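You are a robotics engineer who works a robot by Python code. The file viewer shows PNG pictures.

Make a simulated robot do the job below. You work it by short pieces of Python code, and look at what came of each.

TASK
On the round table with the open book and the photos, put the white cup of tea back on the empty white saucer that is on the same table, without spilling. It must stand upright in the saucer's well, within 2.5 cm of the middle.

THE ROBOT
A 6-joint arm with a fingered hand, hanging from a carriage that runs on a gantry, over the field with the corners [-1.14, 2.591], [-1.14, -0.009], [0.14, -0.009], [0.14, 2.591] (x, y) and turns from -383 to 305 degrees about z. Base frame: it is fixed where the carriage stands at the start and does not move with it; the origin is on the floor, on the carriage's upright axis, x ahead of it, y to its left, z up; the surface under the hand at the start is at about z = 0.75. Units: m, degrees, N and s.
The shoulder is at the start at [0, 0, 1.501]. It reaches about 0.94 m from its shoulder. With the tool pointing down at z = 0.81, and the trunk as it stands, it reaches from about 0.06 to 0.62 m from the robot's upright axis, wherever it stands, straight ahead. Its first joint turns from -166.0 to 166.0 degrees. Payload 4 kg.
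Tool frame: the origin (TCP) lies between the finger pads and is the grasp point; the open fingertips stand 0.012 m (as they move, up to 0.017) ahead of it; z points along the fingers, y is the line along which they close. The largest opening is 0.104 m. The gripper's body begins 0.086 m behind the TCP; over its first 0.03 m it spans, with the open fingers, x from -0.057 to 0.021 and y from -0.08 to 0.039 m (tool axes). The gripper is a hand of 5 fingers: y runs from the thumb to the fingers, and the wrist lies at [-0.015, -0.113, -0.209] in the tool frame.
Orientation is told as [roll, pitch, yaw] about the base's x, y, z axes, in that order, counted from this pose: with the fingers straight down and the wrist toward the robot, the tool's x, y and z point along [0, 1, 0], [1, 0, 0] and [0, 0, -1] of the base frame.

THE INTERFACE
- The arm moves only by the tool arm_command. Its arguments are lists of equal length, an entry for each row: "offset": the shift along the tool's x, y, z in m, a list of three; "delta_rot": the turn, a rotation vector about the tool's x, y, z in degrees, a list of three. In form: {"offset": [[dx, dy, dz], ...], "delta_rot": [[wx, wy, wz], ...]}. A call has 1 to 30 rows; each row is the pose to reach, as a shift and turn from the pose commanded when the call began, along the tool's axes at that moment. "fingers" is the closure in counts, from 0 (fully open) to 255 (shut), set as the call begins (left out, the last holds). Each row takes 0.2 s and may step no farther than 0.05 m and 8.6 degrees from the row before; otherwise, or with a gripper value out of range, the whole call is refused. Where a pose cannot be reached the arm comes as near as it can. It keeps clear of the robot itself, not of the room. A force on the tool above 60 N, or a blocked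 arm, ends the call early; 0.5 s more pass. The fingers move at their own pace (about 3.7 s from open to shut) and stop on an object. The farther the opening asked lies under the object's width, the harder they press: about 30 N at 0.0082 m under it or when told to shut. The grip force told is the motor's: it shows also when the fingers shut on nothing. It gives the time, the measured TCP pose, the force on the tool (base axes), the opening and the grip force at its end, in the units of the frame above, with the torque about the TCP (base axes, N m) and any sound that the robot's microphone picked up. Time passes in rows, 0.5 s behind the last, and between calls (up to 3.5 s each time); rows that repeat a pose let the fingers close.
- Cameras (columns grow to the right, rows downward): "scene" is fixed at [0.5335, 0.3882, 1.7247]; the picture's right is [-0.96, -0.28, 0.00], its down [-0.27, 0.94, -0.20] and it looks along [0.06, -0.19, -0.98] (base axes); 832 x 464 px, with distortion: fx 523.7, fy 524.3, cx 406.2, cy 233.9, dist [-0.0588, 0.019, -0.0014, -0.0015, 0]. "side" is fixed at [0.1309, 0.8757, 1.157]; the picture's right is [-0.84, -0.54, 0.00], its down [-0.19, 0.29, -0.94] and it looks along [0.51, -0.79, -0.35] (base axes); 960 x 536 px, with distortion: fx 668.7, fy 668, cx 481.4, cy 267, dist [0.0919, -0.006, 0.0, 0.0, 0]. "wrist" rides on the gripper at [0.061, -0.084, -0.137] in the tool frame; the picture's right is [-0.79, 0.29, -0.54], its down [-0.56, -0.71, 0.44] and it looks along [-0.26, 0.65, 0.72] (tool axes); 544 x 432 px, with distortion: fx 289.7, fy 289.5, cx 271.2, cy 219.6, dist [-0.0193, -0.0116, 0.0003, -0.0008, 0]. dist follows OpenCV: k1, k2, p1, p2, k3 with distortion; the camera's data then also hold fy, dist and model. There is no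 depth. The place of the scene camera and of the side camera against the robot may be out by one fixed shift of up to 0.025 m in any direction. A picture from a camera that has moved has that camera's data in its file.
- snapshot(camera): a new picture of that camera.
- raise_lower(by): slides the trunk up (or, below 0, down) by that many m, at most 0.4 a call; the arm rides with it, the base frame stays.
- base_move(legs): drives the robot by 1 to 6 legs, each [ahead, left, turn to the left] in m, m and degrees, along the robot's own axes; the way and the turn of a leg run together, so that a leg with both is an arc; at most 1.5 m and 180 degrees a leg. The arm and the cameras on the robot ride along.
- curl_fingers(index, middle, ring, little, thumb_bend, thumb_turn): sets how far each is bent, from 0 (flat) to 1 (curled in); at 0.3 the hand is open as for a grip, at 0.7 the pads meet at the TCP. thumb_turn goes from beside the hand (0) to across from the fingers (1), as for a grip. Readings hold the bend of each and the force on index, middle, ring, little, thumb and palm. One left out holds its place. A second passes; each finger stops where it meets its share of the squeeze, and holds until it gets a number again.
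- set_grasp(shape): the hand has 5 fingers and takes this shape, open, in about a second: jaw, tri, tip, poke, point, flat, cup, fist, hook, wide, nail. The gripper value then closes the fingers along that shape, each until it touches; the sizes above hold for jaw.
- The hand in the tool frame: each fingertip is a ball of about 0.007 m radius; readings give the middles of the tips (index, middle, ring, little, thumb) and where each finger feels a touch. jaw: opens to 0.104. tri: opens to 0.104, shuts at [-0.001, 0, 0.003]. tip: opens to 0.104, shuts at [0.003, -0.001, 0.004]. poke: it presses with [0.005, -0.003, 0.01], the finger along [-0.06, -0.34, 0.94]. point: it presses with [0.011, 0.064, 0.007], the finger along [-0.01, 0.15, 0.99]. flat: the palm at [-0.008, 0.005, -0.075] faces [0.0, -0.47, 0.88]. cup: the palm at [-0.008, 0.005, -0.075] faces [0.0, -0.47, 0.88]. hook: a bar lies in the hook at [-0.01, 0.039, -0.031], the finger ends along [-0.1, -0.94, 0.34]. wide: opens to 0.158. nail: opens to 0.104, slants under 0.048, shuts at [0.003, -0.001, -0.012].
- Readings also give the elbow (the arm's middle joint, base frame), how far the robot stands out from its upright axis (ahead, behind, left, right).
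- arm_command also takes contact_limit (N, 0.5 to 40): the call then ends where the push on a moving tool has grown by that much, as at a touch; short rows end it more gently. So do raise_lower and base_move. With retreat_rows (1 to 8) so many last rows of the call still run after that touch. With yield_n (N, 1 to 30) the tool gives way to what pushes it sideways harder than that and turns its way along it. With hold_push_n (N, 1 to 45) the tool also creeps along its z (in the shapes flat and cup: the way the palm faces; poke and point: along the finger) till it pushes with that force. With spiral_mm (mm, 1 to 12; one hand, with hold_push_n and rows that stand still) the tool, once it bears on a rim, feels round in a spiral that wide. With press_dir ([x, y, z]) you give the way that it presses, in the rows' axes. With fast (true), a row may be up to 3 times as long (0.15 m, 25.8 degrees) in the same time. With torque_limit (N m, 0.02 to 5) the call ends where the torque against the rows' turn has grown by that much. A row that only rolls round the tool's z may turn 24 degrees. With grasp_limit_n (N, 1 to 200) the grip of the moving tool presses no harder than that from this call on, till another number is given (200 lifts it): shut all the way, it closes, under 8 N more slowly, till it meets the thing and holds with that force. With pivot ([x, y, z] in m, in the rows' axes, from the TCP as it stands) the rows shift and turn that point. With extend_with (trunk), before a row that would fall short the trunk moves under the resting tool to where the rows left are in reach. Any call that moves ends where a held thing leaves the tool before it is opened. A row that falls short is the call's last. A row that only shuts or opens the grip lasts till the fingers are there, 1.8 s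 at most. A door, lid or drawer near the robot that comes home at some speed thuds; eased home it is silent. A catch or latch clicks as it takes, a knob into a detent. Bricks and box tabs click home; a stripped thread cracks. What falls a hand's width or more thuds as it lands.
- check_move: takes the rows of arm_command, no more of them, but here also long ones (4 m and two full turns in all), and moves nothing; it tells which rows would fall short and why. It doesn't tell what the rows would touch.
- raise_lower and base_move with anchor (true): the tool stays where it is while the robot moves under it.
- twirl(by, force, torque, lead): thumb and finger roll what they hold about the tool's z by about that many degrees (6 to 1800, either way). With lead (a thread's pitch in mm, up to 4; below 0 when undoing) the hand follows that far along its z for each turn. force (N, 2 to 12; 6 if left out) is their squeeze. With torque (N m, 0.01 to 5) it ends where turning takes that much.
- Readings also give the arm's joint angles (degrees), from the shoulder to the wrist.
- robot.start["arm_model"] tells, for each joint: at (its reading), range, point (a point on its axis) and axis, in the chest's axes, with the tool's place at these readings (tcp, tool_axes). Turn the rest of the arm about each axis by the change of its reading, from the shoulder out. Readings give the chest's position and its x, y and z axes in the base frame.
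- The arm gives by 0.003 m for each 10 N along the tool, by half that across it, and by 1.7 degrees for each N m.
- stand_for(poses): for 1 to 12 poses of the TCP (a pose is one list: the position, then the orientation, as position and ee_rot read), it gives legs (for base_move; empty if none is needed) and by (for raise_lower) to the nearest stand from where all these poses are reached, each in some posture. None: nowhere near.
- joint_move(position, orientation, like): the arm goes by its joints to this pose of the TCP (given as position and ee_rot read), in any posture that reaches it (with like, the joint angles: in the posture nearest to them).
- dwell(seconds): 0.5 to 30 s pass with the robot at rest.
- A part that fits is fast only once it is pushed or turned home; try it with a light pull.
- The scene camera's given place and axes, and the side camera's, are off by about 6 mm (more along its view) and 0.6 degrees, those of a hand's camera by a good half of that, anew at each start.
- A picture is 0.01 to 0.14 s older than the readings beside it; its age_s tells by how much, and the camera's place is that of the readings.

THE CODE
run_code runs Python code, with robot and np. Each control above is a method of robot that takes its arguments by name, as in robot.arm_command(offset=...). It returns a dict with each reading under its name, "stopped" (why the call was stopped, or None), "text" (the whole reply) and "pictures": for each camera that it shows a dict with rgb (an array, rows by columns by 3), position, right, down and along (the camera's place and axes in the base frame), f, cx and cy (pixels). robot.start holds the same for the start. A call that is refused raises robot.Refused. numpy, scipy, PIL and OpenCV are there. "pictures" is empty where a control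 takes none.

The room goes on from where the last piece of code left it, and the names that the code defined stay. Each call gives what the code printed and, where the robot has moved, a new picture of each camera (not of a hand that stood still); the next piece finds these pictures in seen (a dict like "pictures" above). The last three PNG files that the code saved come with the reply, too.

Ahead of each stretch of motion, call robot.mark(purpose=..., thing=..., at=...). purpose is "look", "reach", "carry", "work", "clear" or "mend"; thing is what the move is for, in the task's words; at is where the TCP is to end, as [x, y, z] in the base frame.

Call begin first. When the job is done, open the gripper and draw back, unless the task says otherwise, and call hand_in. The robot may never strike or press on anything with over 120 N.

Request:
begin()

```text
The code runs in /workdir/runs/start0.
time_s: 0.0
position: [0.4251, 0.0606, 1.0034]
ee_rot: [0.0, 0.0, -0.1]
force: [-0.2, -0.3, 0.3]
ft_torque: [-0.01, -0.01, 0.0]
gripper_width: 0.1037
grasp_force: 0.1
shape: jaw
bend: [0.3, 0.3, 0.3, 0.3, 0.3, 0.98]
finger forces: [0.0, 0.1, 0.1, 0.0, 0.1, 0.1]
fingertips: [[0.0108, 0.0575, 0.0032], [-0.0098, 0.0595, 0.0048], [-0.0314, 0.0598, 0.0004], [-0.0547, 0.0553, -0.0179], [-0.0002, -0.0589, 0.0018]]
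joint angles: [-18.1, -3.0, 0.0, 117.1, 43.5, -74.4, -27.8]
elbow: [0.0159, 0.0065, 1.1236]
trunk travel left (down, up): [-0.451, 0.147]
robot x, y, heading: [-0.0007, -0.0004, -0.2]
stands out: [0.5, 0.094, 0.139, 0.094]
chest position: [-0.0007, -0.0002, 1.502]
chest axes: [[1.0, 0.0, 0.0], [0.0, 1.0, 0.0], [0.0, 0.0, 1.0]]
at 0 s; pictures: scene, wrist, side
```

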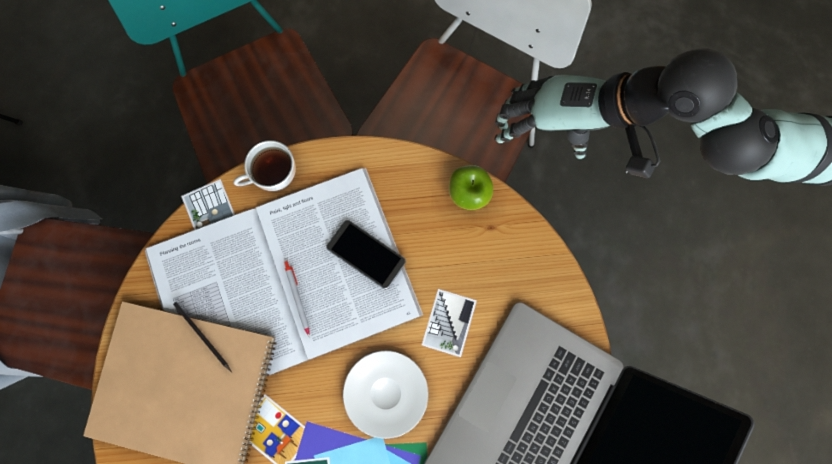

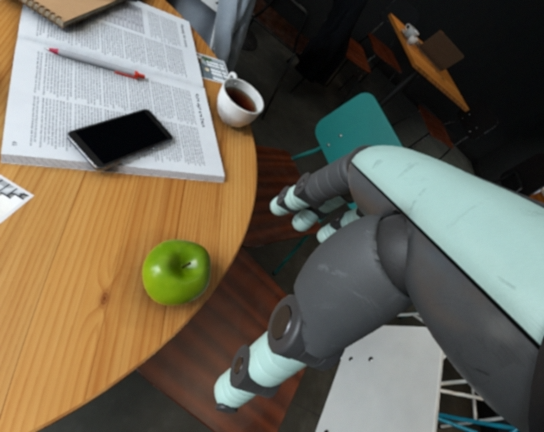

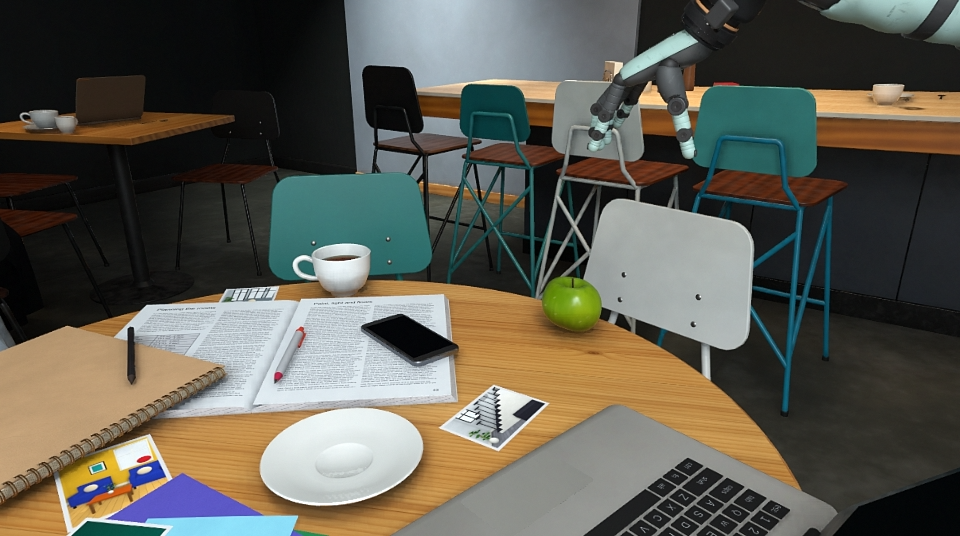

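```python
import cv2, json
from PIL import Image
S=robot.start
for k,v in S.items():
    if k not in('pictures','text'): print(k,v)
for c,p in S['pictures'].items():
    print(c,{k:v for k,v in p.items() if k!='rgb'})
def crop(p,box,s,name):
    im=Image.fromarray(np.asarray(p['rgb']).astype(np.uint8)).crop(box)
    im=im.resize((im.width*s,im.height*s),Image.BICUBIC); im.save(name)
P=S['pictures']
crop(P['scene'],(220,125,320,205),10,'a.png')
crop(P['side'],(280,230,390,310),10,'b.png')
crop(P['wrist'],(195,55,285,145),10,'c.png')
```

```text
stopped None
time_s 0.0
position [0.4251, 0.0606, 1.0034]
ee_rot [0.0, 0.0, -0.1]
force [-0.2, -0.3, 0.3]
ft_torque [-0.01, -0.01, 0.0]
gripper_width 0.1037
grasp_force 0.1
shape jaw
bend [0.3, 0.3, 0.3, 0.3, 0.3, 0.98]
finger forces [0.0, 0.1, 0.1, 0.0, 0.1, 0.1]
fingertips [[0.0108, 0.0575, 0.0032], [-0.0098, 0.0595, 0.0048], [-0.0314, 0.0598, 0.0004], [-0.0547, 0.0553, -0.0179], [-0.0002, -0.0589, 0.0018]]
joint angles [-18.1, -3.0, 0.0, 117.1, 43.5, -74.4, -27.8]
elbow [0.0159, 0.0065, 1.1236]
trunk travel left (down, up) [-0.451, 0.147]
robot x, y, heading [-0.0007, -0.0004, -0.2]
stands out [0.5, 0.094, 0.139, 0.094]
chest position [-0.0007, -0.0002, 1.502]
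chest axes [[1.0, 0.0, 0.0], [0.0, 1.0, 0.0], [0.0, 0.0, 1.0]]
arm_model {'at': [-18.1, -3.0, 0.0, 117.14, 43.49, -74.38, -27.76], 'range': [[-164.0, 164.0], [-66.0, 124.0], [0.0, 0.0], [2.0, 147.0], [-84.0, 84.0], [-115.0, 115.0], [-172.0, 172.0]], 'point': [[0.0, 0.0, 0.1028], [0.0, 0.0, 0.0], [-0.0056, -0.0018, -0.1126], [0.0169, 0.0055, -0.3773], [0.2449, 0.08, -0.311], [0.3108, 0.045, -0.2878], [0.3529, 0.0451, -0.3437]], 'axis': [[0.0, 0.0, -1.0], [0.3107, -0.9505, 0.0], [0.0, 0.0, 0.0], [0.3107, -0.9505, 0.0], [0.3887, 0.1271, -0.9125], [-0.3715, -0.8848, -0.2815], [0.6014, 0.0016, -0.7989]], 'slides': [False, False, False, False, False, False, False], 'tcp': [0.4241, 0.0604, -0.497], 'tool_axes': [[-0.0007, 1.0, 0.0015], [1.0, 0.0007, -0.0005], [-0.0005, 0.0015, -1.0]]}
scene {'position': array([0.5335, 0.3882, 1.7247]), 'right': array([-0.9605, -0.2782,  0.    ]), 'down': array([-0.2726,  0.941 , -0.2004]), 'along': array([ 0.0557, -0.1925, -0.9797]), 'f': 523.7, 'cx': 406.2, 'cy': 233.9, 'fy': 524.3, 'dist': array([-0.0588,  0.019 , -0.0014, -0.0015,  0.    ]), 'model': 'radial', 'age_s': 0.041}
wrist {'position': array([0.3396, 0.1202, 1.1412]), 'right': array([ 0.2899, -0.7895,  0.5409]), 'down': array([-0.7063, -0.5578, -0.4357]), 'along': array([ 0.6458, -0.2557, -0.7194]), 'f': 289.7, 'cx': 271.2, 'cy': 219.6, 'fy': 289.5, 'dist': array([-0.0193, -0.0116,  0.0003, -0.0008,  0.    ]), 'model': 'radial', 'age_s': 0.028}
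side {'position': array([0.1309, 0.8757, 1.157 ]), 'right': array([-0.8393, -0.5437,  0.    ]), 'down': array([-0.1879,  0.2901, -0.9384]), 'along': array([ 0.5102, -0.7876, -0.3456]), 'f': 668.7, 'cx': 481.4, 'cy': 267.0, 'fy': 668.0, 'dist': array([ 0.0919, -0.006 ,  0.    ,  0.    ,  0.    ]), 'model': 'radial', 'age_s': 0.081}
at 0 s; pictures: a.png, b.png, c.png
```

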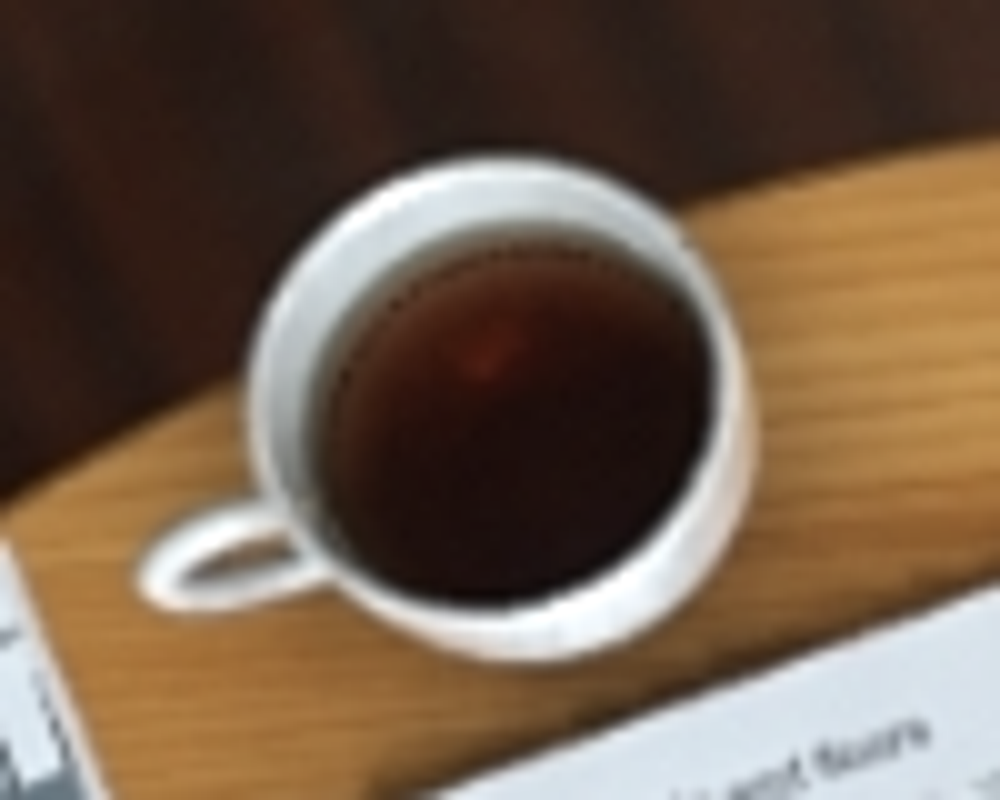

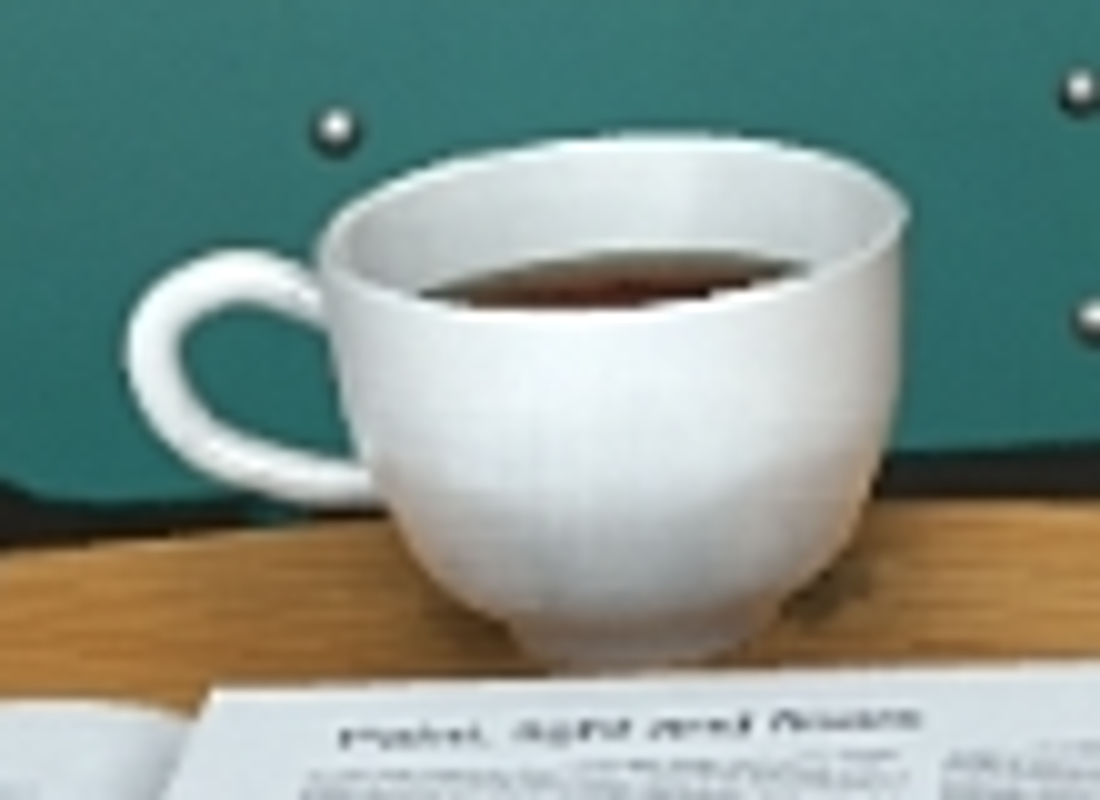

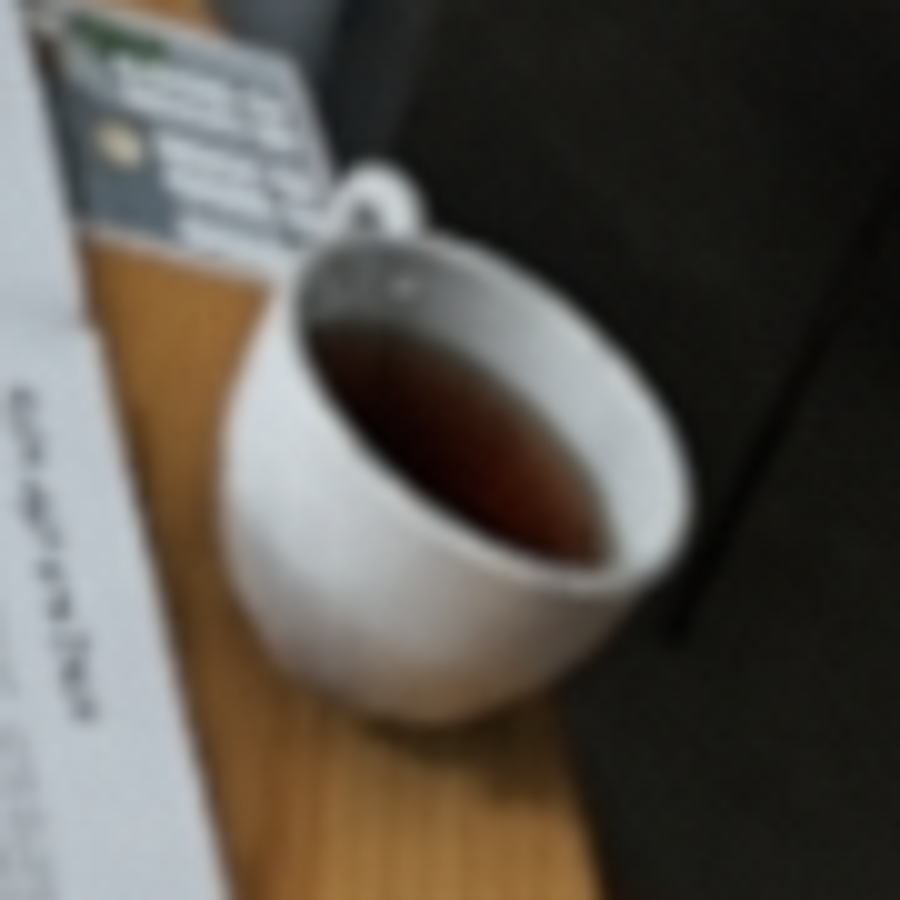

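```python
def K(p): return np.array([[p['f'],0,p['cx']],[0,p.get('fy',p['f']),p['cy']],[0,0,1.]])
def Rc(p):
    R=np.array([p['right'],p['down'],p['along']],float)
    u,s,vt=np.linalg.svd(R); return u@vt
def ray(p,uv):
    n=cv2.undistortPoints(np.array([[uv]],float),K(p),np.array(p['dist'],float))[0,0]
    d=Rc(p).T@np.array([n[0],n[1],1.]); return np.array(p['position'],float),d/np.linalg.norm(d)
def proj(p,X):
    X=np.atleast_2d(X).astype(float)
    Xc=(X-np.array(p['position']))@Rc(p).T
    return cv2.projectPoints(Xc,np.zeros(3),np.zeros(3),K(p),np.array(p['dist'],float))[0][:,0]
def onz(p,uv,z):
    o,d=ray(p,uv); return o+d*(z-o[2])/d[2]
def tri(obs):
    A=np.zeros((3,3));b=np.zeros(3)
    rs=[ray(p,uv) for p,uv in obs]
    for o,d in rs:
        M=np.eye(3)-np.outer(d,d);A+=M;b+=M@o
    X=np.linalg.solve(A,b)
    return X,[float(np.linalg.norm(np.cross(X-o,d))) for o,d in rs]
np.set_printoptions(precision=4,suppress=True)
print(tri([(P['scene'],(220+48.5-.5,125+38.5-.5)),(P['side'],(280+61-.5,230+22.5-.5)),(P['wrist'],(195+49-.5,55+41.5-.5))]))
print(tri([(P['scene'],(220+48.5-.5,125+38.5-.5)),(P['side'],(280+61-.5,230+22.5-.5))]))
print(tri([(P['scene'],(385,393)),(P['side'],(344,460))]))
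crop(P['scene'],(480,60,620,180),8,'a.png')
crop(P['side'],(570,60,710,170),8,'b.png')
crop(P['wrist'],(0,0,544,432),2,'c.png')
```

```text
(array([0.8653, 0.1526, 0.8103]), [0.0015136095966257247, 0.0013839326034249034, 0.002644815451683506])
(array([0.8662, 0.1518, 0.8114]), [0.00010501388738462582, 0.00010501388738461655])
(array([0.5433, 0.4864, 0.7542]), [0.0011596071041666673, 0.001159607104166623])
at 0 s; pictures: a.png, b.png, c.png
```

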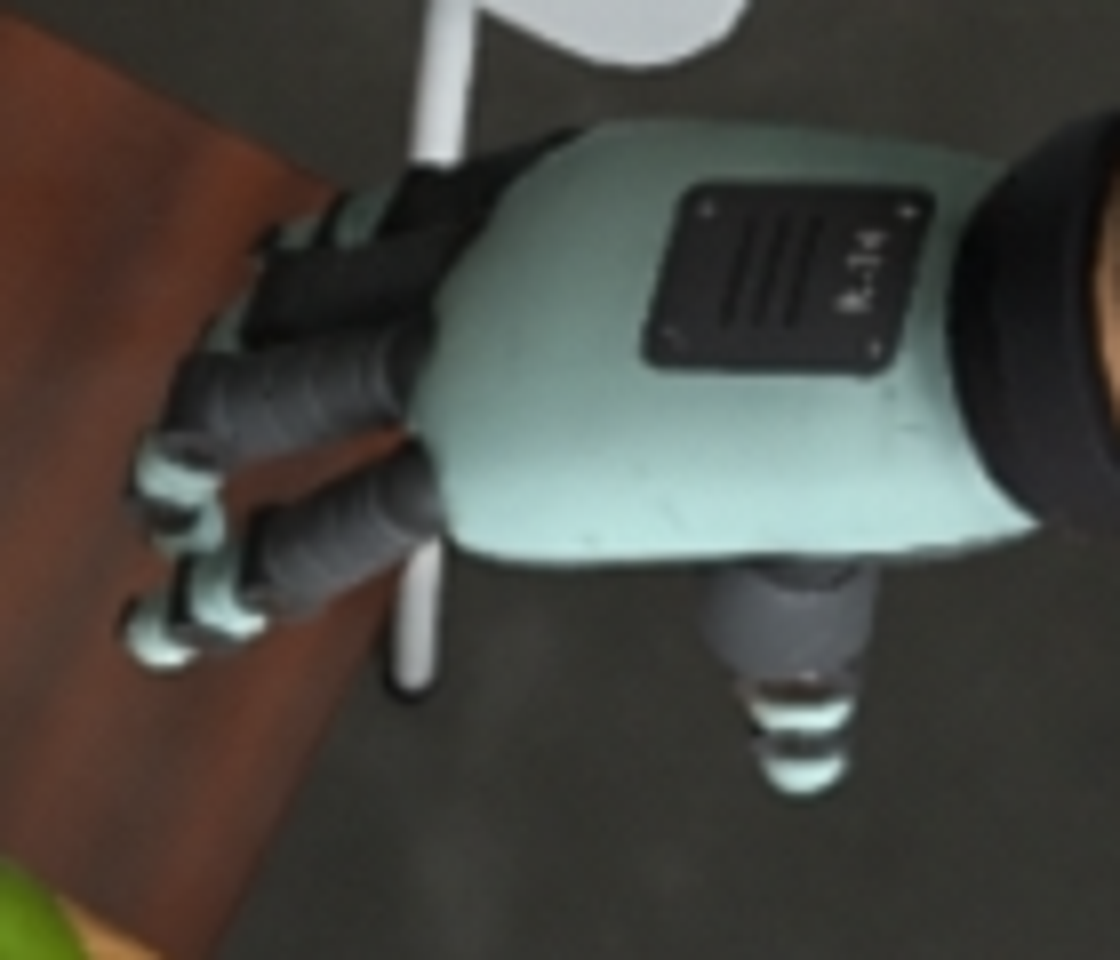

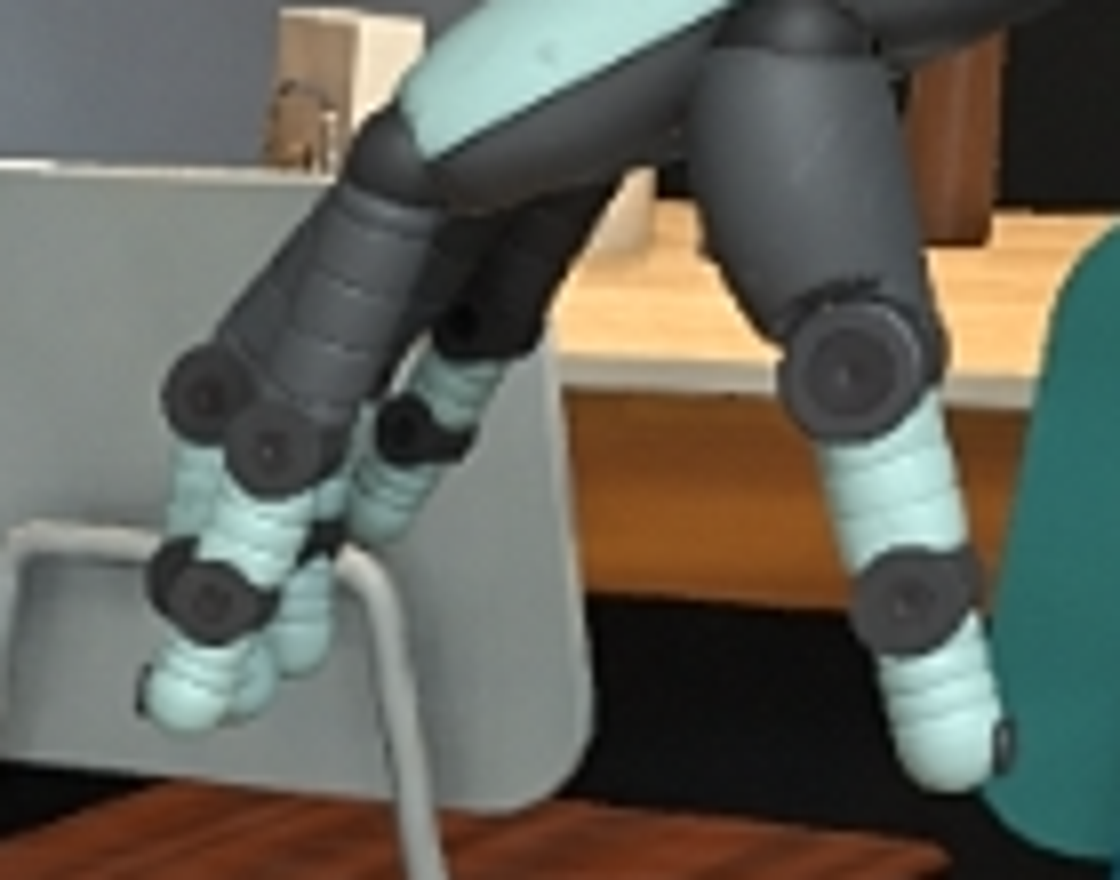

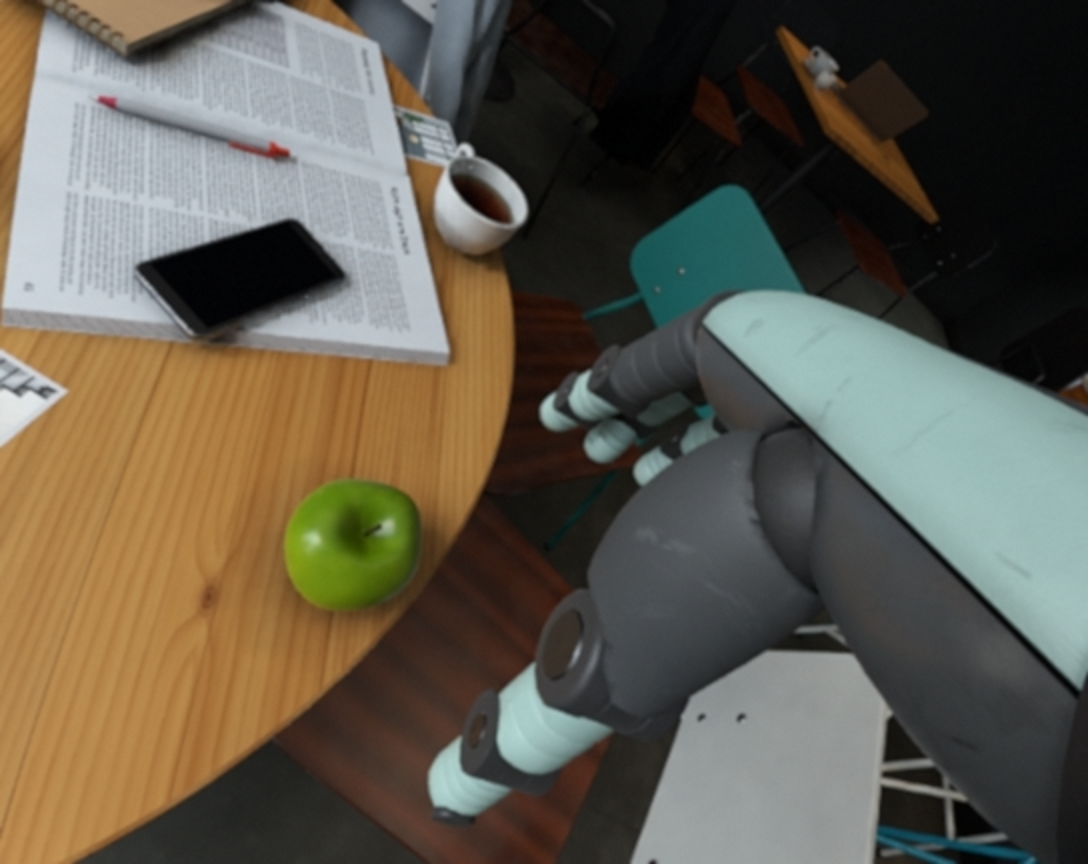

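```python
from scipy.spatial.transform import Rotation as Rot
R0=np.array([[0,1,0],[1,0,0],[0,0,-1.]]).T
def Rt(e): return Rot.from_euler('xyz',e,degrees=True).as_matrix()@R0
def tips(r): return np.array(r['position'])+np.array(r['fingertips'])@Rt(r['ee_rot']).T
T=tips(S);print(T)
print((proj(P['scene'],T)+.5-[480,60])*8)
print((proj(P['side'],T)+.5-[570,60])*8)
print((proj(P['wrist'],T)+.5)*2)
crop(P['scene'],(240,150,520,370),4,'a.png')
crop(P['side'],(250,265,630,465),3,'b.png')
crop(P['wrist'],(0,30,250,320),4,'c.png')
```

```text
[[0.4826 0.0713 1.0002]
 [0.4846 0.0507 0.9986]
 [0.4848 0.0291 1.003 ]
 [0.4803 0.0058 1.0213]
 [0.3662 0.0605 1.0016]]
[[157.8853 637.6688]
 [172.7246 537.707 ]
 [203.2088 423.3181]
 [275.622  273.4283]
 [785.9656 751.0509]]
[[176.7622 716.5839]
 [217.3733 705.8563]
 [270.7886 659.4966]
 [359.2826 532.2881]
 [923.942  767.1032]]
[[554.0806 405.6879]
 [596.9228 436.1579]
 [648.4131 462.7884]
 [728.8614 486.8876]
 [453.8049 766.1233]]
at 0 s; pictures: a.png, b.png, c.png
```

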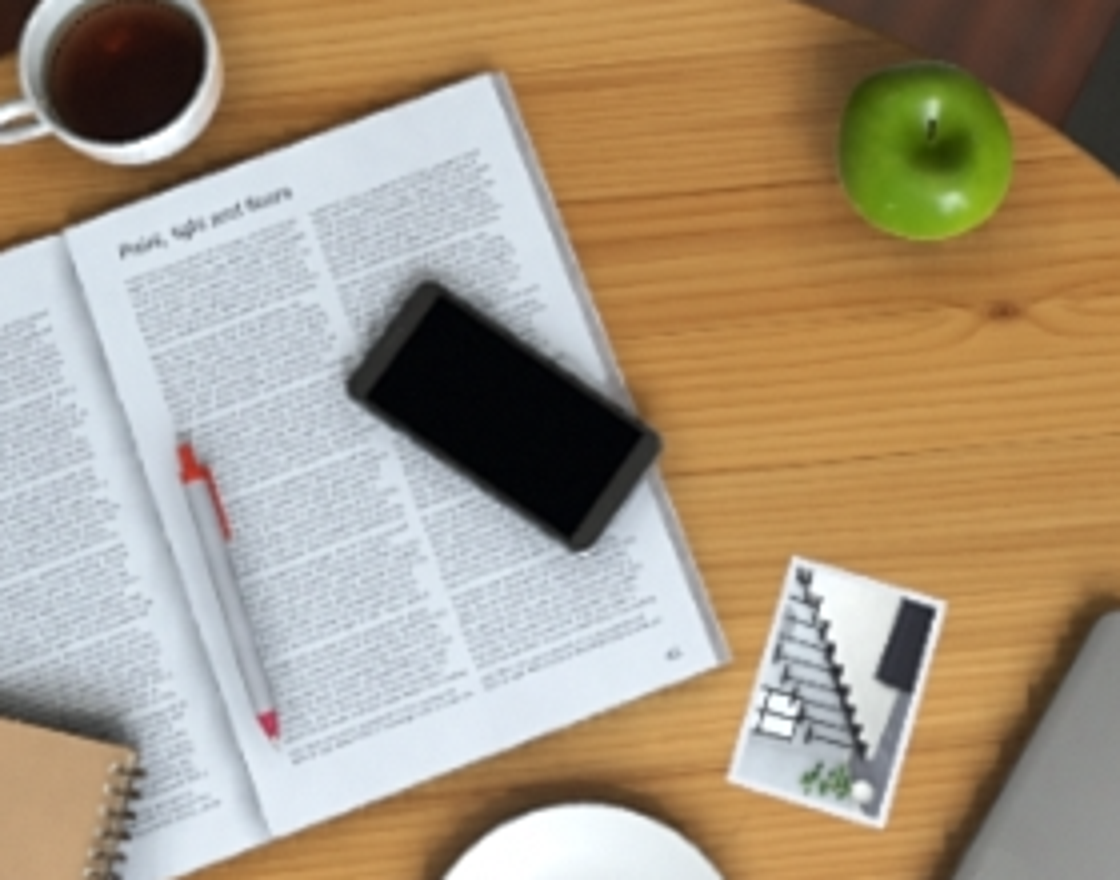

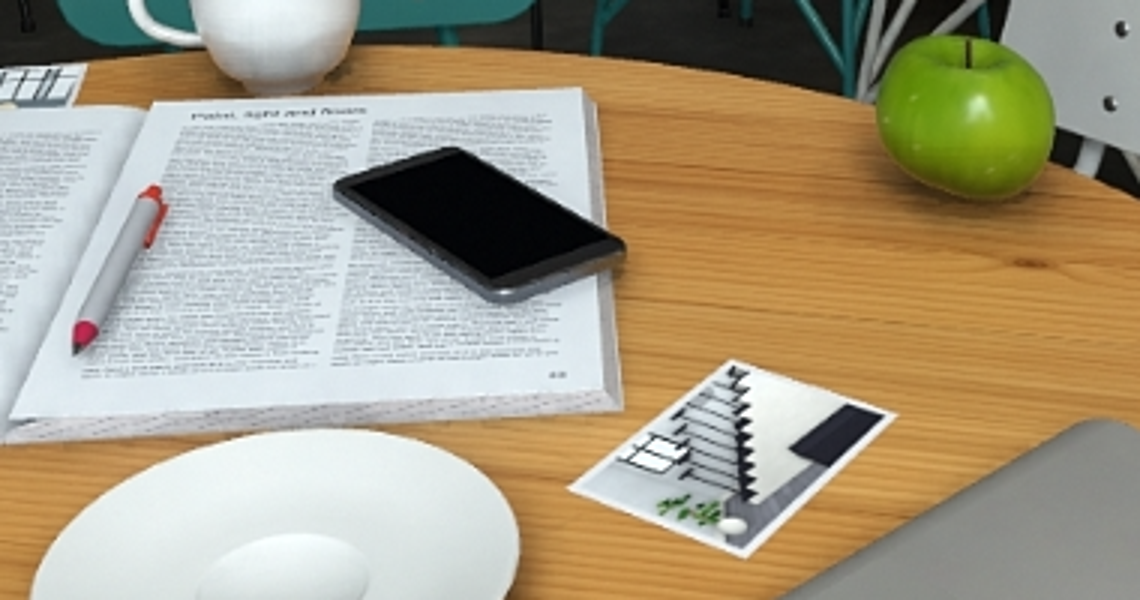

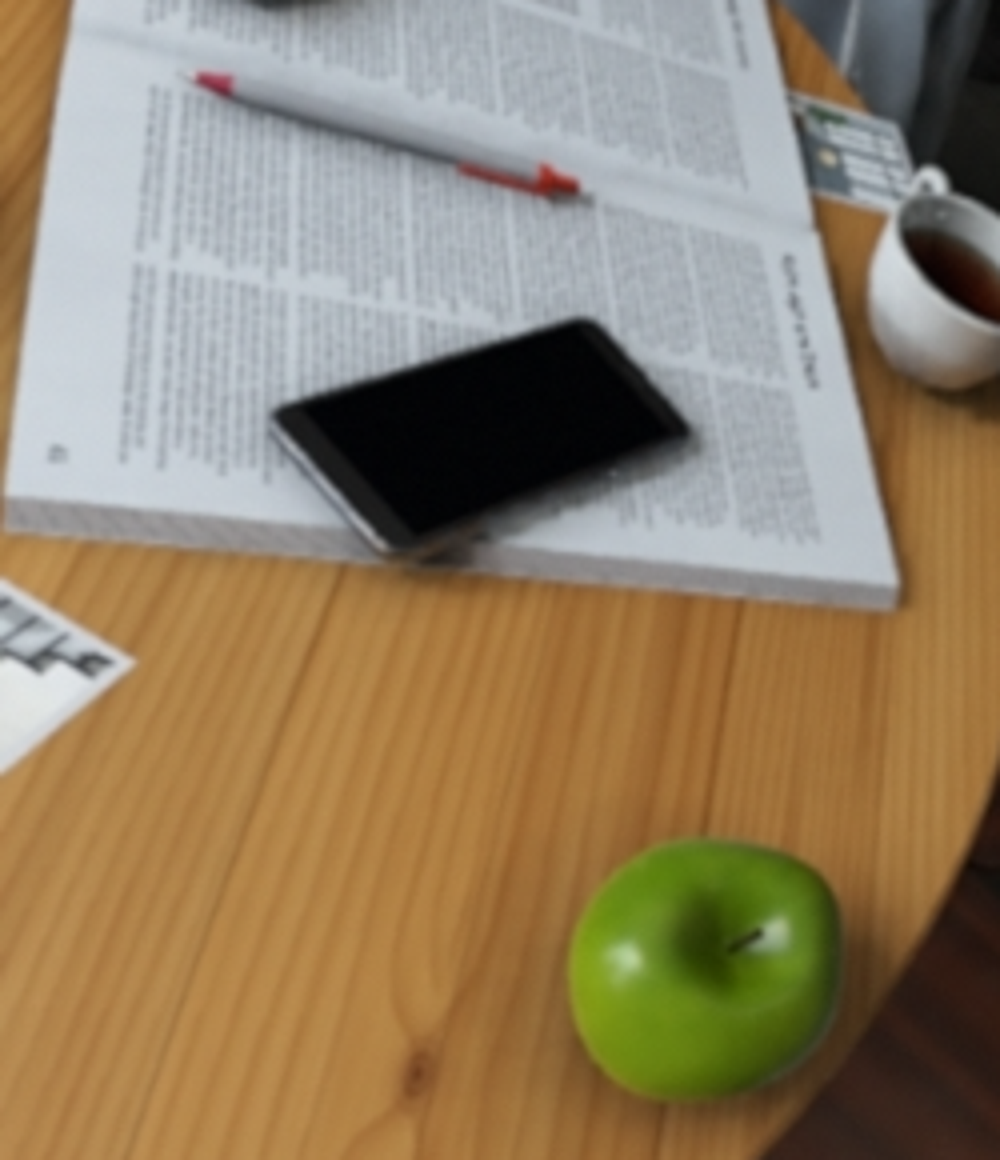

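```python
from scipy.optimize import least_squares
def cv(uv,o,s): return np.array(uv,float)/s+np.array(o)-.5
F=[((1003,311),(1028,263),(418,1075)),((932,117),(968,41),(760,932)),((795,556),(730,359),(136,662)),
((947,601),(898,413),None),((883,828),(746,558),None),((727,779),(567,488),None),((493,72),(582,88),(897,586)),
((732,661),(623,409),(5,531)),((673,655),(558,375),(58,454)),((645,432),(608,237),(418,541)),((570,541),(490,279),(302,406)),((367,399),(347,186),(572,324)),
((269,724),(85,334),(215,83)),((63,232),(153,102),(818,232))]
names=['scene','side','wrist']; OO=[((240,150),4),((250,265),3),((0,30),4)]
feat=[{n:cv(u,*oo) for n,u,oo in zip(names,f,OO) if u is not None} for f in F]
feat.append({'scene':cv((485,385),(220,125),10),'side':cv((610,225),(280,230),10),'wrist':cv((490,415),(195,55),10)})
known=[('scene',T[0],cv((160,635),(480,60),8)),('scene',T[4],cv((803,752),(480,60),8)),
('side',T[0],cv((188,690),(570,60),8)),('side',T[4],cv((945,742),(570,60),8)),('side',T[1],cv((232,678),(570,60),8)),('side',T[2],cv((290,635),(570,60),8)),('side',T[3],cv((378,508),(570,60),8)),
('wrist',T[0],cv((560,410),(0,0),2)),('wrist',T[1],cv((605,441),(0,0),2)),('wrist',T[4],cv((462,781),(0,0),2))]
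def adj(p,x):
    q=dict(p);R=Rc(p); dR=Rot.from_rotvec(x[3:6]).as_matrix()
    q['position']=np.array(p['position'])+R.T@x[:3]
    R2=dR@R; q['right'],q['down'],q['along']=R2; return q
X0=np.array([tri([(P[n],u) for n,u in f.items()])[0] for f in feat])
def res(x):
    C={n:adj(P[n],x[6*i:6*i+6]) for i,n in enumerate(names)}
    sh=x[18:21];X=x[21:].reshape(-1,3);r=[]
    for f,Xi in zip(feat,X):
        for n,u in f.items(): r+=list((proj(C[n],Xi)[0]-u)/0.6)
    for n,Xi,u in known: r+=list((proj(C[n],Xi)[0]-u)/(1.5 if n=='wrist' else 0.8))
    for i,n in enumerate(names):
        d=C[n]['position']-P[n]['position']
        if n=='wrist': r+=list(d/0.002)+list(x[6*i+3:6*i+6]/np.radians(.25))
        else: r+=list((d-sh)/0.004)+list(x[6*i+3:6*i+6]/np.radians(.4))
    r+=list(sh/0.012)
    return np.array(r)
sol=least_squares(res,np.r_[np.zeros(21),X0.ravel()],loss='soft_l1',x_scale=0.01)
xc=sol.x;print(xc[:21].reshape(-1,3),sol.cost);print(np.c_[X0,xc[21:].reshape(-1,3)])
CAL={n:xc[6*i:6*i+6] for i,n in enumerate(names)}
C={n:adj(P[n],CAL[n]) for n in names}
crop(P['scene'],(330,340,440,450),8,'a.png')
crop(P['side'],(250,395,440,515),6,'b.png')
```

```text
[[ 0.0016 -0.004   0.0103]
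 [ 0.0056  0.0002  0.0075]
 [ 0.0004  0.0064  0.0085]
 [-0.0041  0.0014  0.0014]
 [-0.0017 -0.002   0.0015]
 [ 0.001   0.0013 -0.0005]
 [ 0.0014 -0.0053 -0.0087]] 10.648534972494463
[[0.437  0.1381 0.7482 0.4376 0.1399 0.7477]
 [0.4971 0.0801 0.8209 0.4978 0.0826 0.8196]
 [0.502  0.2781 0.7477 0.5018 0.2791 0.7475]
 [0.4279 0.2794 0.7495 0.428  0.2789 0.7478]
 [0.4294 0.387  0.7488 0.4288 0.3858 0.7472]
 [0.5043 0.3858 0.7484 0.5029 0.3851 0.747 ]
 [0.7056 0.097  0.7565 0.704  0.1001 0.7563]
 [0.5164 0.3325 0.7475 0.5156 0.3329 0.7477]
 [0.5432 0.3379 0.7564 0.5421 0.3382 0.7565]
 [0.5846 0.2442 0.7641 0.5837 0.2455 0.764 ]
 [0.6036 0.3022 0.7647 0.6022 0.3031 0.7645]
 [0.7132 0.2667 0.7647 0.7108 0.2683 0.7647]
 [0.7098 0.4203 0.7626 0.7064 0.4203 0.7631]
 [0.8796 0.2295 0.7558 0.8751 0.2318 0.7559]
 [0.8653 0.1526 0.8103 0.8616 0.1555 0.8102]]
at 0 s; pictures: a.png, b.png
```

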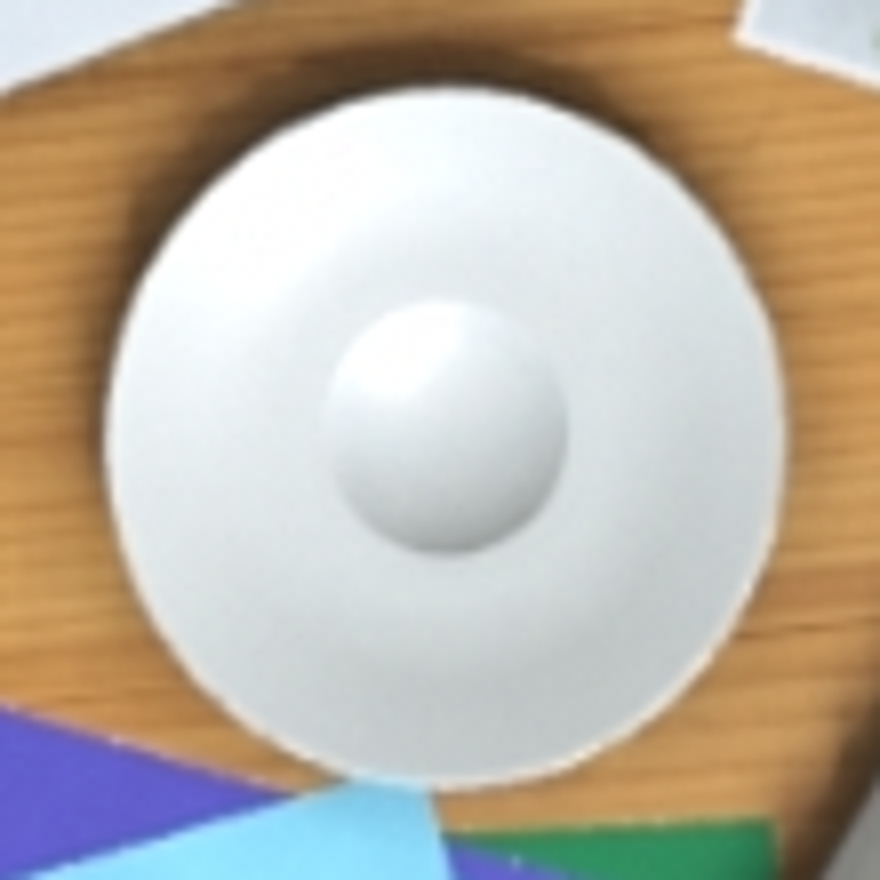

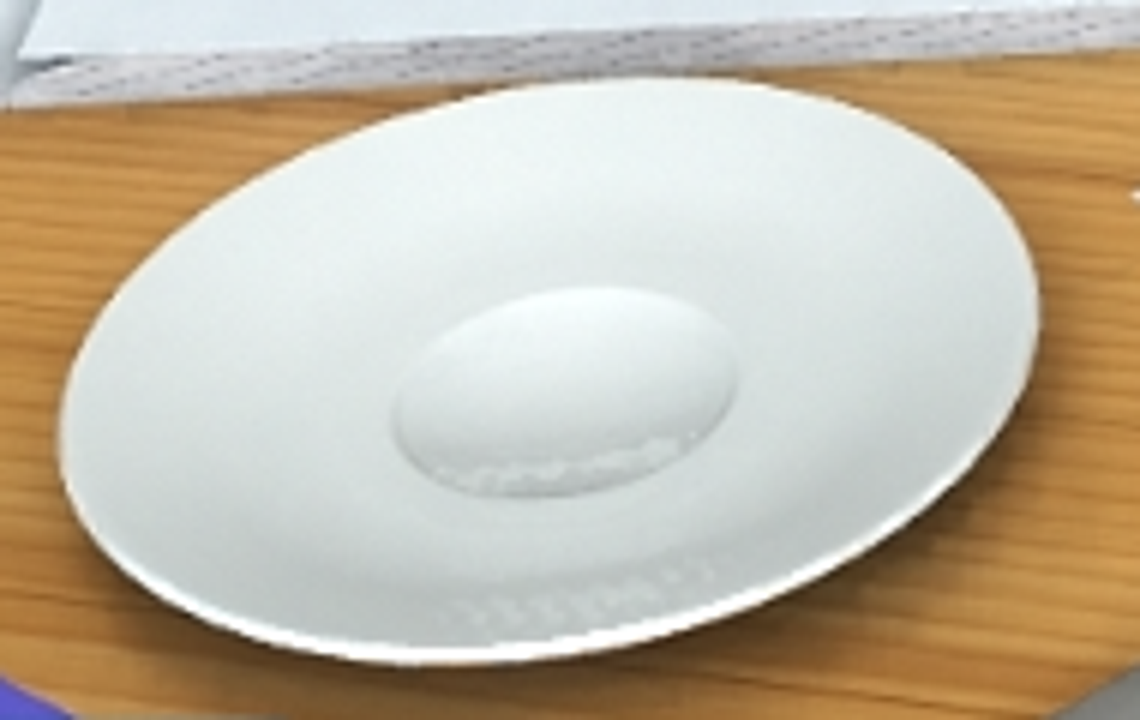

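```python
th=np.linspace(0,2*np.pi,721)
def circ(c,r): return np.c_[c[0]+r*np.cos(th),c[1]+r*np.sin(th),np.full_like(th,c[2])]
def fitc(obs,x0):
    def f(x):
        r=[]
        for p,pts in obs:
            q=proj(p,circ(x[:3],x[3])).astype(np.float32)
            r+=[cv2.pointPolygonTest(q,(float(a),float(b)),True) for a,b in pts]
        return r
    s=least_squares(f,x0,diff_step=1e-4,x_scale=.01); return s.x,np.std(s.fun)
sr=[(C['scene'],[cv(u,(330,340),8) for u in [(450,86),(104,440),(790,440),(470,792),(200,195),(690,190),(700,680),(200,685)]]),
(C['side'],[cv(u,(250,395),6) for u in [(670,77),(1040,310),(440,665),(58,430),(300,157),(900,530),(900,133),(150,585)]])]
print('saucer rim',fitc(sr,[.54,.486,.765,.07]))
sw=[(C['scene'],[cv(u,(330,340),8) for u in [(445,298),(322,427),(570,427),(447,555)]]),
(C['side'],[cv(u,(250,395),6) for u in [(605,287),(738,370),(520,498),(391,412)]])]
print('well',fitc(sw,[.54,.486,.755,.03]))
cr=[(C['scene'],[cv(u,(220,125),10) for u in [(500,153),(246,400),(320,238),(680,228),(732,380),(480,622),(300,545)]]),
(C['side'],[cv(u,(280,230),10) for u in [(660,131),(910,212),(570,320),(316,250),(450,160),(830,155),(800,288)]]),
(C['wrist'],[cv(u,(195,55),10) for u in [(375,232),(287,300),(695,510),(590,596),(560,305),(420,505)]])]
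print('cup rim',fitc(cr,[.86,.155,.81,.04]))
print('handle tip',tri([(C['scene'],cv((140,585),(220,125),10)),(C['side'],cv((125,355),(280,230),10))]))
# side profile of cup
cup=fitc(cr,[.86,.155,.81,.04])[0]
for u in [(908,215),(903,300),(897,400),(878,480),(845,550),(785,595),(770,630),(318,250),(335,360),(375,490),(430,570),(505,620),(520,650)]:
    o,d=ray(C['side'],cv(u,(280,230),10)); t=(cup[:2]-o[:2])@d[:2]/(d[:2]@d[:2]); X=o+t*d
    print(u,'r',round(np.linalg.norm(X[:2]-cup[:2]),4),'z',round(X[2],4))
print('laptop', [onz(C['scene'],u,.76) for u in [(518,301),(623,363),(428,460)]])
print('teal chair',tri([(C['scene'],(173,23)),(C['side'],(313,243))]),tri([(C['scene'],(173,23)),(C['wrist'],(328,144))]))
print('white chair',tri([(C['scene'],(531,46)),(C['side'],(695,323))]),tri([(C['scene'],(538,30)),(C['side'],(699,297))]))
crop(P['scene'],(416,232,832,464),3,'a.png')
crop(P['side'],(560,336,960,536),3,'b.png')
```

```text
saucer rim (array([0.5399, 0.4858, 0.7639, 0.0752]), np.float64(0.3406388473537849))
well (array([0.5409, 0.485 , 0.7537, 0.0272]), np.float64(0.2980443224414185))
cup rim (array([0.8606, 0.1554, 0.8113, 0.0447]), np.float64(0.40598406256498376))
handle tip (array([0.9164, 0.2056, 0.7932]), [0.0002372564511065352, 0.00023725645110629916])
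(908, 215) r 0.0449 z 0.8098
(903, 300) r 0.0433 z 0.7957
(897, 400) r 0.0415 z 0.7788
(878, 480) r 0.0377 z 0.7654
(845, 550) r 0.0319 z 0.7537
(785, 595) r 0.022 z 0.7465
(770, 630) r 0.0193 z 0.7407
(318, 250) r 0.0449 z 0.8105
(335, 360) r 0.0439 z 0.7923
(375, 490) r 0.0397 z 0.7701
(430, 570) r 0.0324 z 0.7557
(505, 620) r 0.0216 z 0.746
(520, 650) r 0.0197 z 0.7407
laptop [array([0.3556, 0.261 , 0.76  ]), array([0.1447, 0.3153, 0.76  ]), array([0.4362, 0.5714, 0.76  ])]
teal chair (array([ 1.2226, -0.1211,  0.6863]), [0.0021938183836685125, 0.0021938183836685207]) (array([ 1.2654, -0.1543,  0.6193]), [0.0009712815030490684, 0.0009712815030489989])
white chair (array([ 0.4384, -0.3504,  0.5998]), [0.0031439660876678025, 0.0031439660876678554]) (array([ 0.4378, -0.3602,  0.6512]), [0.00184364474883821, 0.0018436447488381549])
at 0 s; pictures: a.png, b.png
```

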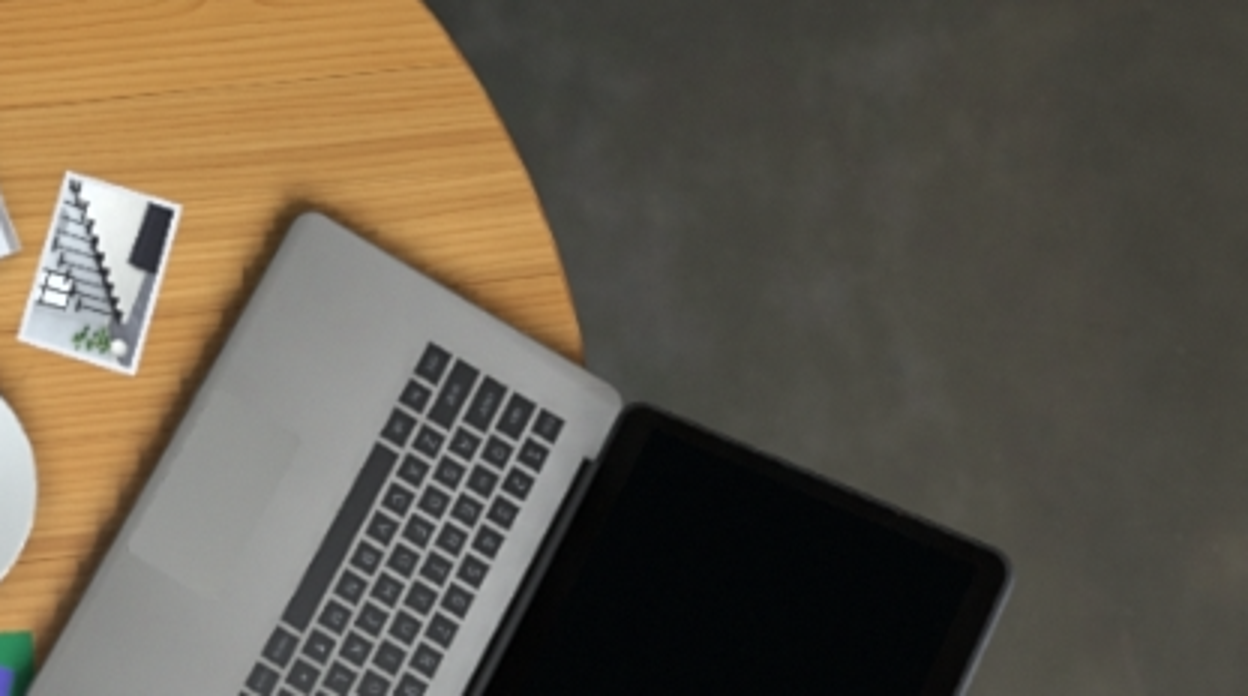

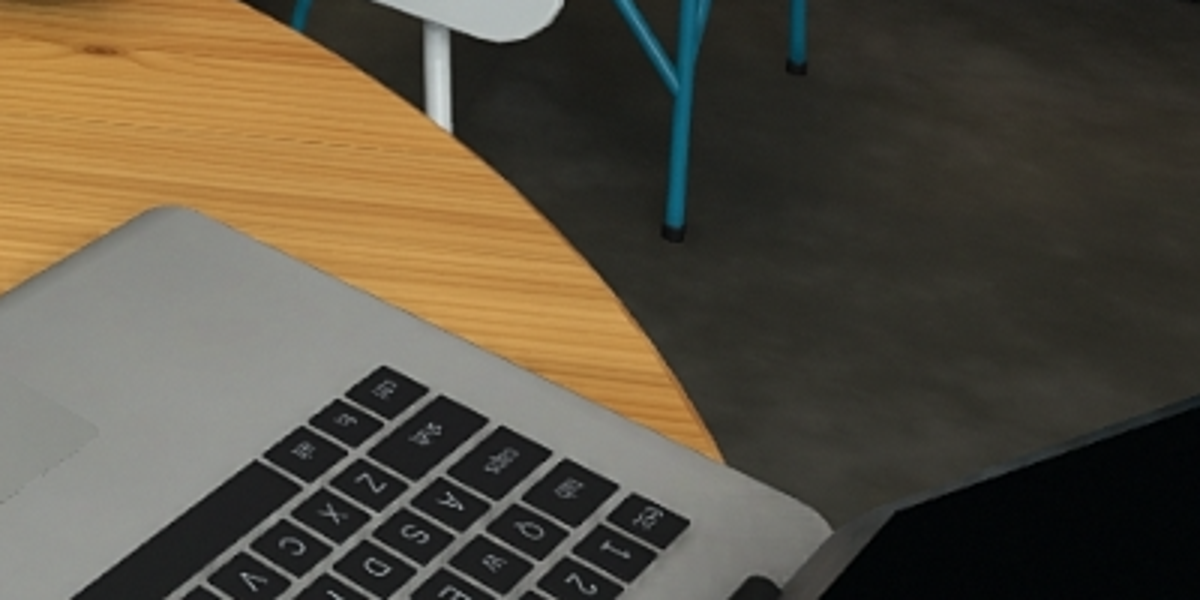

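```python
RS=Rt(S['ee_rot']);pS=np.array(S['position'])
for n,a,b in [('thDIP',(910,598),(478,727)),('thMCP',(848,373),(563,645)),('ixDIP',(212,598),(561,398)),('ixPIP',(272,452),(603,368)),('thtip',(945,742),(462,781)),('ixtip',(188,690),(560,410))]:
    X,e=tri([(C['side'],cv(a,(570,60),8)),(C['wrist'],cv(b,(0,0),2))]); print(n,RS.T@(X-pS),e[0])
AM=S['arm_model']
def fk(q,chest):
    R=np.eye(3);t=np.zeros(3);pts=[]
    for i in range(7):
        a=np.array(AM['axis'][i]);p=np.array(AM['point'][i]); pts.append(R@p+t+chest)
        if np.linalg.norm(a)==0: continue
        Ri=Rot.from_rotvec(a/np.linalg.norm(a)*np.radians(q[i]-AM['at'][i])).as_matrix()
        t=t+R@(p-Ri@p);R=R@Ri
    return R@np.array(AM['tcp'])+t+chest,R@np.array(AM['tool_axes']).T,np.array(pts)
idx=[0,1,3,4,5,6];rng=np.array(AM['range'])[idx]
def ik(p,R,chest,q0):
    def f(x):
        q=np.zeros(7);q[idx]=x;pp,RR,_=fk(q,chest)
        return np.r_[pp-p,0.3*Rot.from_matrix(RR@R.T).as_rotvec()]
    s=least_squares(f,np.array(q0)[idx],bounds=(rng[:,0],rng[:,1]));q=np.zeros(7);q[idx]=s.x
    return q,np.linalg.norm(s.fun)
print(robot.stand_for(poses=[[.8606,.16,.797,0,0,0],[.8606,.16,.88,0,0,0],[.54,.49,.88,0,0,20],[.54,.49,.80,0,0,20]]))
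for ch in [(0.135,0.0,1.25),(0.135,0.08,1.3),(0.135,0.08,1.25)]:
    print(ch);ch=np.array(ch);q=AM['at']
    for p,y in [((.8606,.16,.88),0),((.8606,.16,.797),0),((.8606,.16,.797),-15),((.54,.49,.80),0),((.54,.49,.80),25)]:
        q,e=ik(np.array(p),Rt([0,0,y]),ch,q);print(p,y,q.round(0),round(e,4),fk(q,ch)[2][3:6].round(2).tolist())
```

```text
thDIP [ 0.0097 -0.0537 -0.02  ] 0.00035760041280743414
thMCP [ 0.0141 -0.0432 -0.0518] 0.0004160368793895708
ixDIP [ 0.0172  0.0506 -0.0114] 0.0020346221566474644
ixPIP [ 0.0174  0.0435 -0.0354] 0.0003902332085540716
thtip [-0.0008 -0.0589  0.0023] 0.00046779167009502955
ixtip [0.0108 0.058  0.0032] 0.00014800500637820904
{'stopped': None, 'text': 'legs: [[0.1364, 0.15, 0.0]]\nby: -0.3', 'legs': [[0.1364, 0.15, 0.0]], 'by': -0.3, 'pictures': {}}
(0.135, 0.0, 1.25)
(0.8606, 0.16, 0.88) 0 [-17.  51.   0.  55.  27. -68. -12.] 0.0 [[0.44, 0.09, 1.04], [0.67, 0.16, 1.07], [0.75, 0.14, 1.09]]
(0.8606, 0.16, 0.797) 0 [-15.  49.   0.  44.  16. -56.  -1.] 0.0 [[0.43, 0.08, 1.03], [0.67, 0.15, 1.0], [0.75, 0.14, 1.01]]
(0.8606, 0.16, 0.797) -15 [-20.  54.   0.  33.  33. -51.   2.] 0.0 [[0.44, 0.11, 1.06], [0.67, 0.19, 1.01], [0.75, 0.17, 1.01]]
(0.54, 0.49, 0.8) 0 [-66.  44.   0.  55.  78. -56. -15.] 0.0 [[0.25, 0.26, 1.01], [0.35, 0.49, 1.01], [0.43, 0.47, 1.01]]
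(0.54, 0.49, 0.8) 25 [-62.  34.   0.  74.  59. -65. -26.] 0.0 [[0.25, 0.21, 0.96], [0.37, 0.43, 1.0], [0.44, 0.43, 1.01]]
(0.135, 0.08, 1.3)
(0.8606, 0.16, 0.88) 0 [ -7.  45.   0.  57.  10. -65.  -4.] 0.0 [[0.42, 0.12, 1.06], [0.67, 0.15, 1.07], [0.75, 0.14, 1.09]]
(0.8606, 0.16, 0.797) 0 [ -7.  46.   0.  41.   6. -49.   1.] 0.0 [[0.43, 0.12, 1.06], [0.67, 0.14, 1.01], [0.75, 0.14, 1.01]]
(0.8606, 0.16, 0.797) -15 [-12.  49.   0.  35.  23. -47.   4.] 0.0 [[0.44, 0.14, 1.08], [0.67, 0.19, 1.01], [0.75, 0.17, 1.01]]
(0.54, 0.49, 0.8) 0 [-63.  30.   0.  72.  78. -57. -19.] 0.0 [[0.24, 0.28, 0.99], [0.35, 0.5, 1.01], [0.43, 0.47, 1.01]]
(0.54, 0.49, 0.8) 25 [-56.  20.   0.  86.  49. -66. -21.] 0.0 [[0.23, 0.22, 0.96], [0.37, 0.42, 0.99], [0.44, 0.43, 1.01]]
(0.135, 0.08, 1.25)
(0.8606, 0.16, 0.88) 0 [ -8.  47.   0.  62.  16. -72.  -8.] 0.0 [[0.43, 0.12, 1.02], [0.67, 0.16, 1.06], [0.75, 0.14, 1.09]]
(0.8606, 0.16, 0.797) 0 [ -7.  44.   0.  52.   8. -59.  -2.] 0.0 [[0.42, 0.12, 1.01], [0.67, 0.15, 1.0], [0.75, 0.14, 1.01]]
(0.8606, 0.16, 0.797) -15 [-12.  48.   0.  46.  30. -56.  -3.] 0.0 [[0.43, 0.15, 1.02], [0.67, 0.2, 1.0], [0.75, 0.17, 1.01]]
(0.54, 0.49, 0.8) 0 [-62.  33.   0.  75.  84. -58. -28.] 0.018 [[0.25, 0.29, 0.95], [0.36, 0.5, 0.99], [0.43, 0.47, 1.0]]
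(0.54, 0.49, 0.8) 25 [-58.  26.   0.  90.  70. -70. -41.] 0.0 [[0.24, 0.25, 0.93], [0.37, 0.45, 1.0], [0.44, 0.43, 1.01]]
at 0 s; pictures: scene, wrist, side
```

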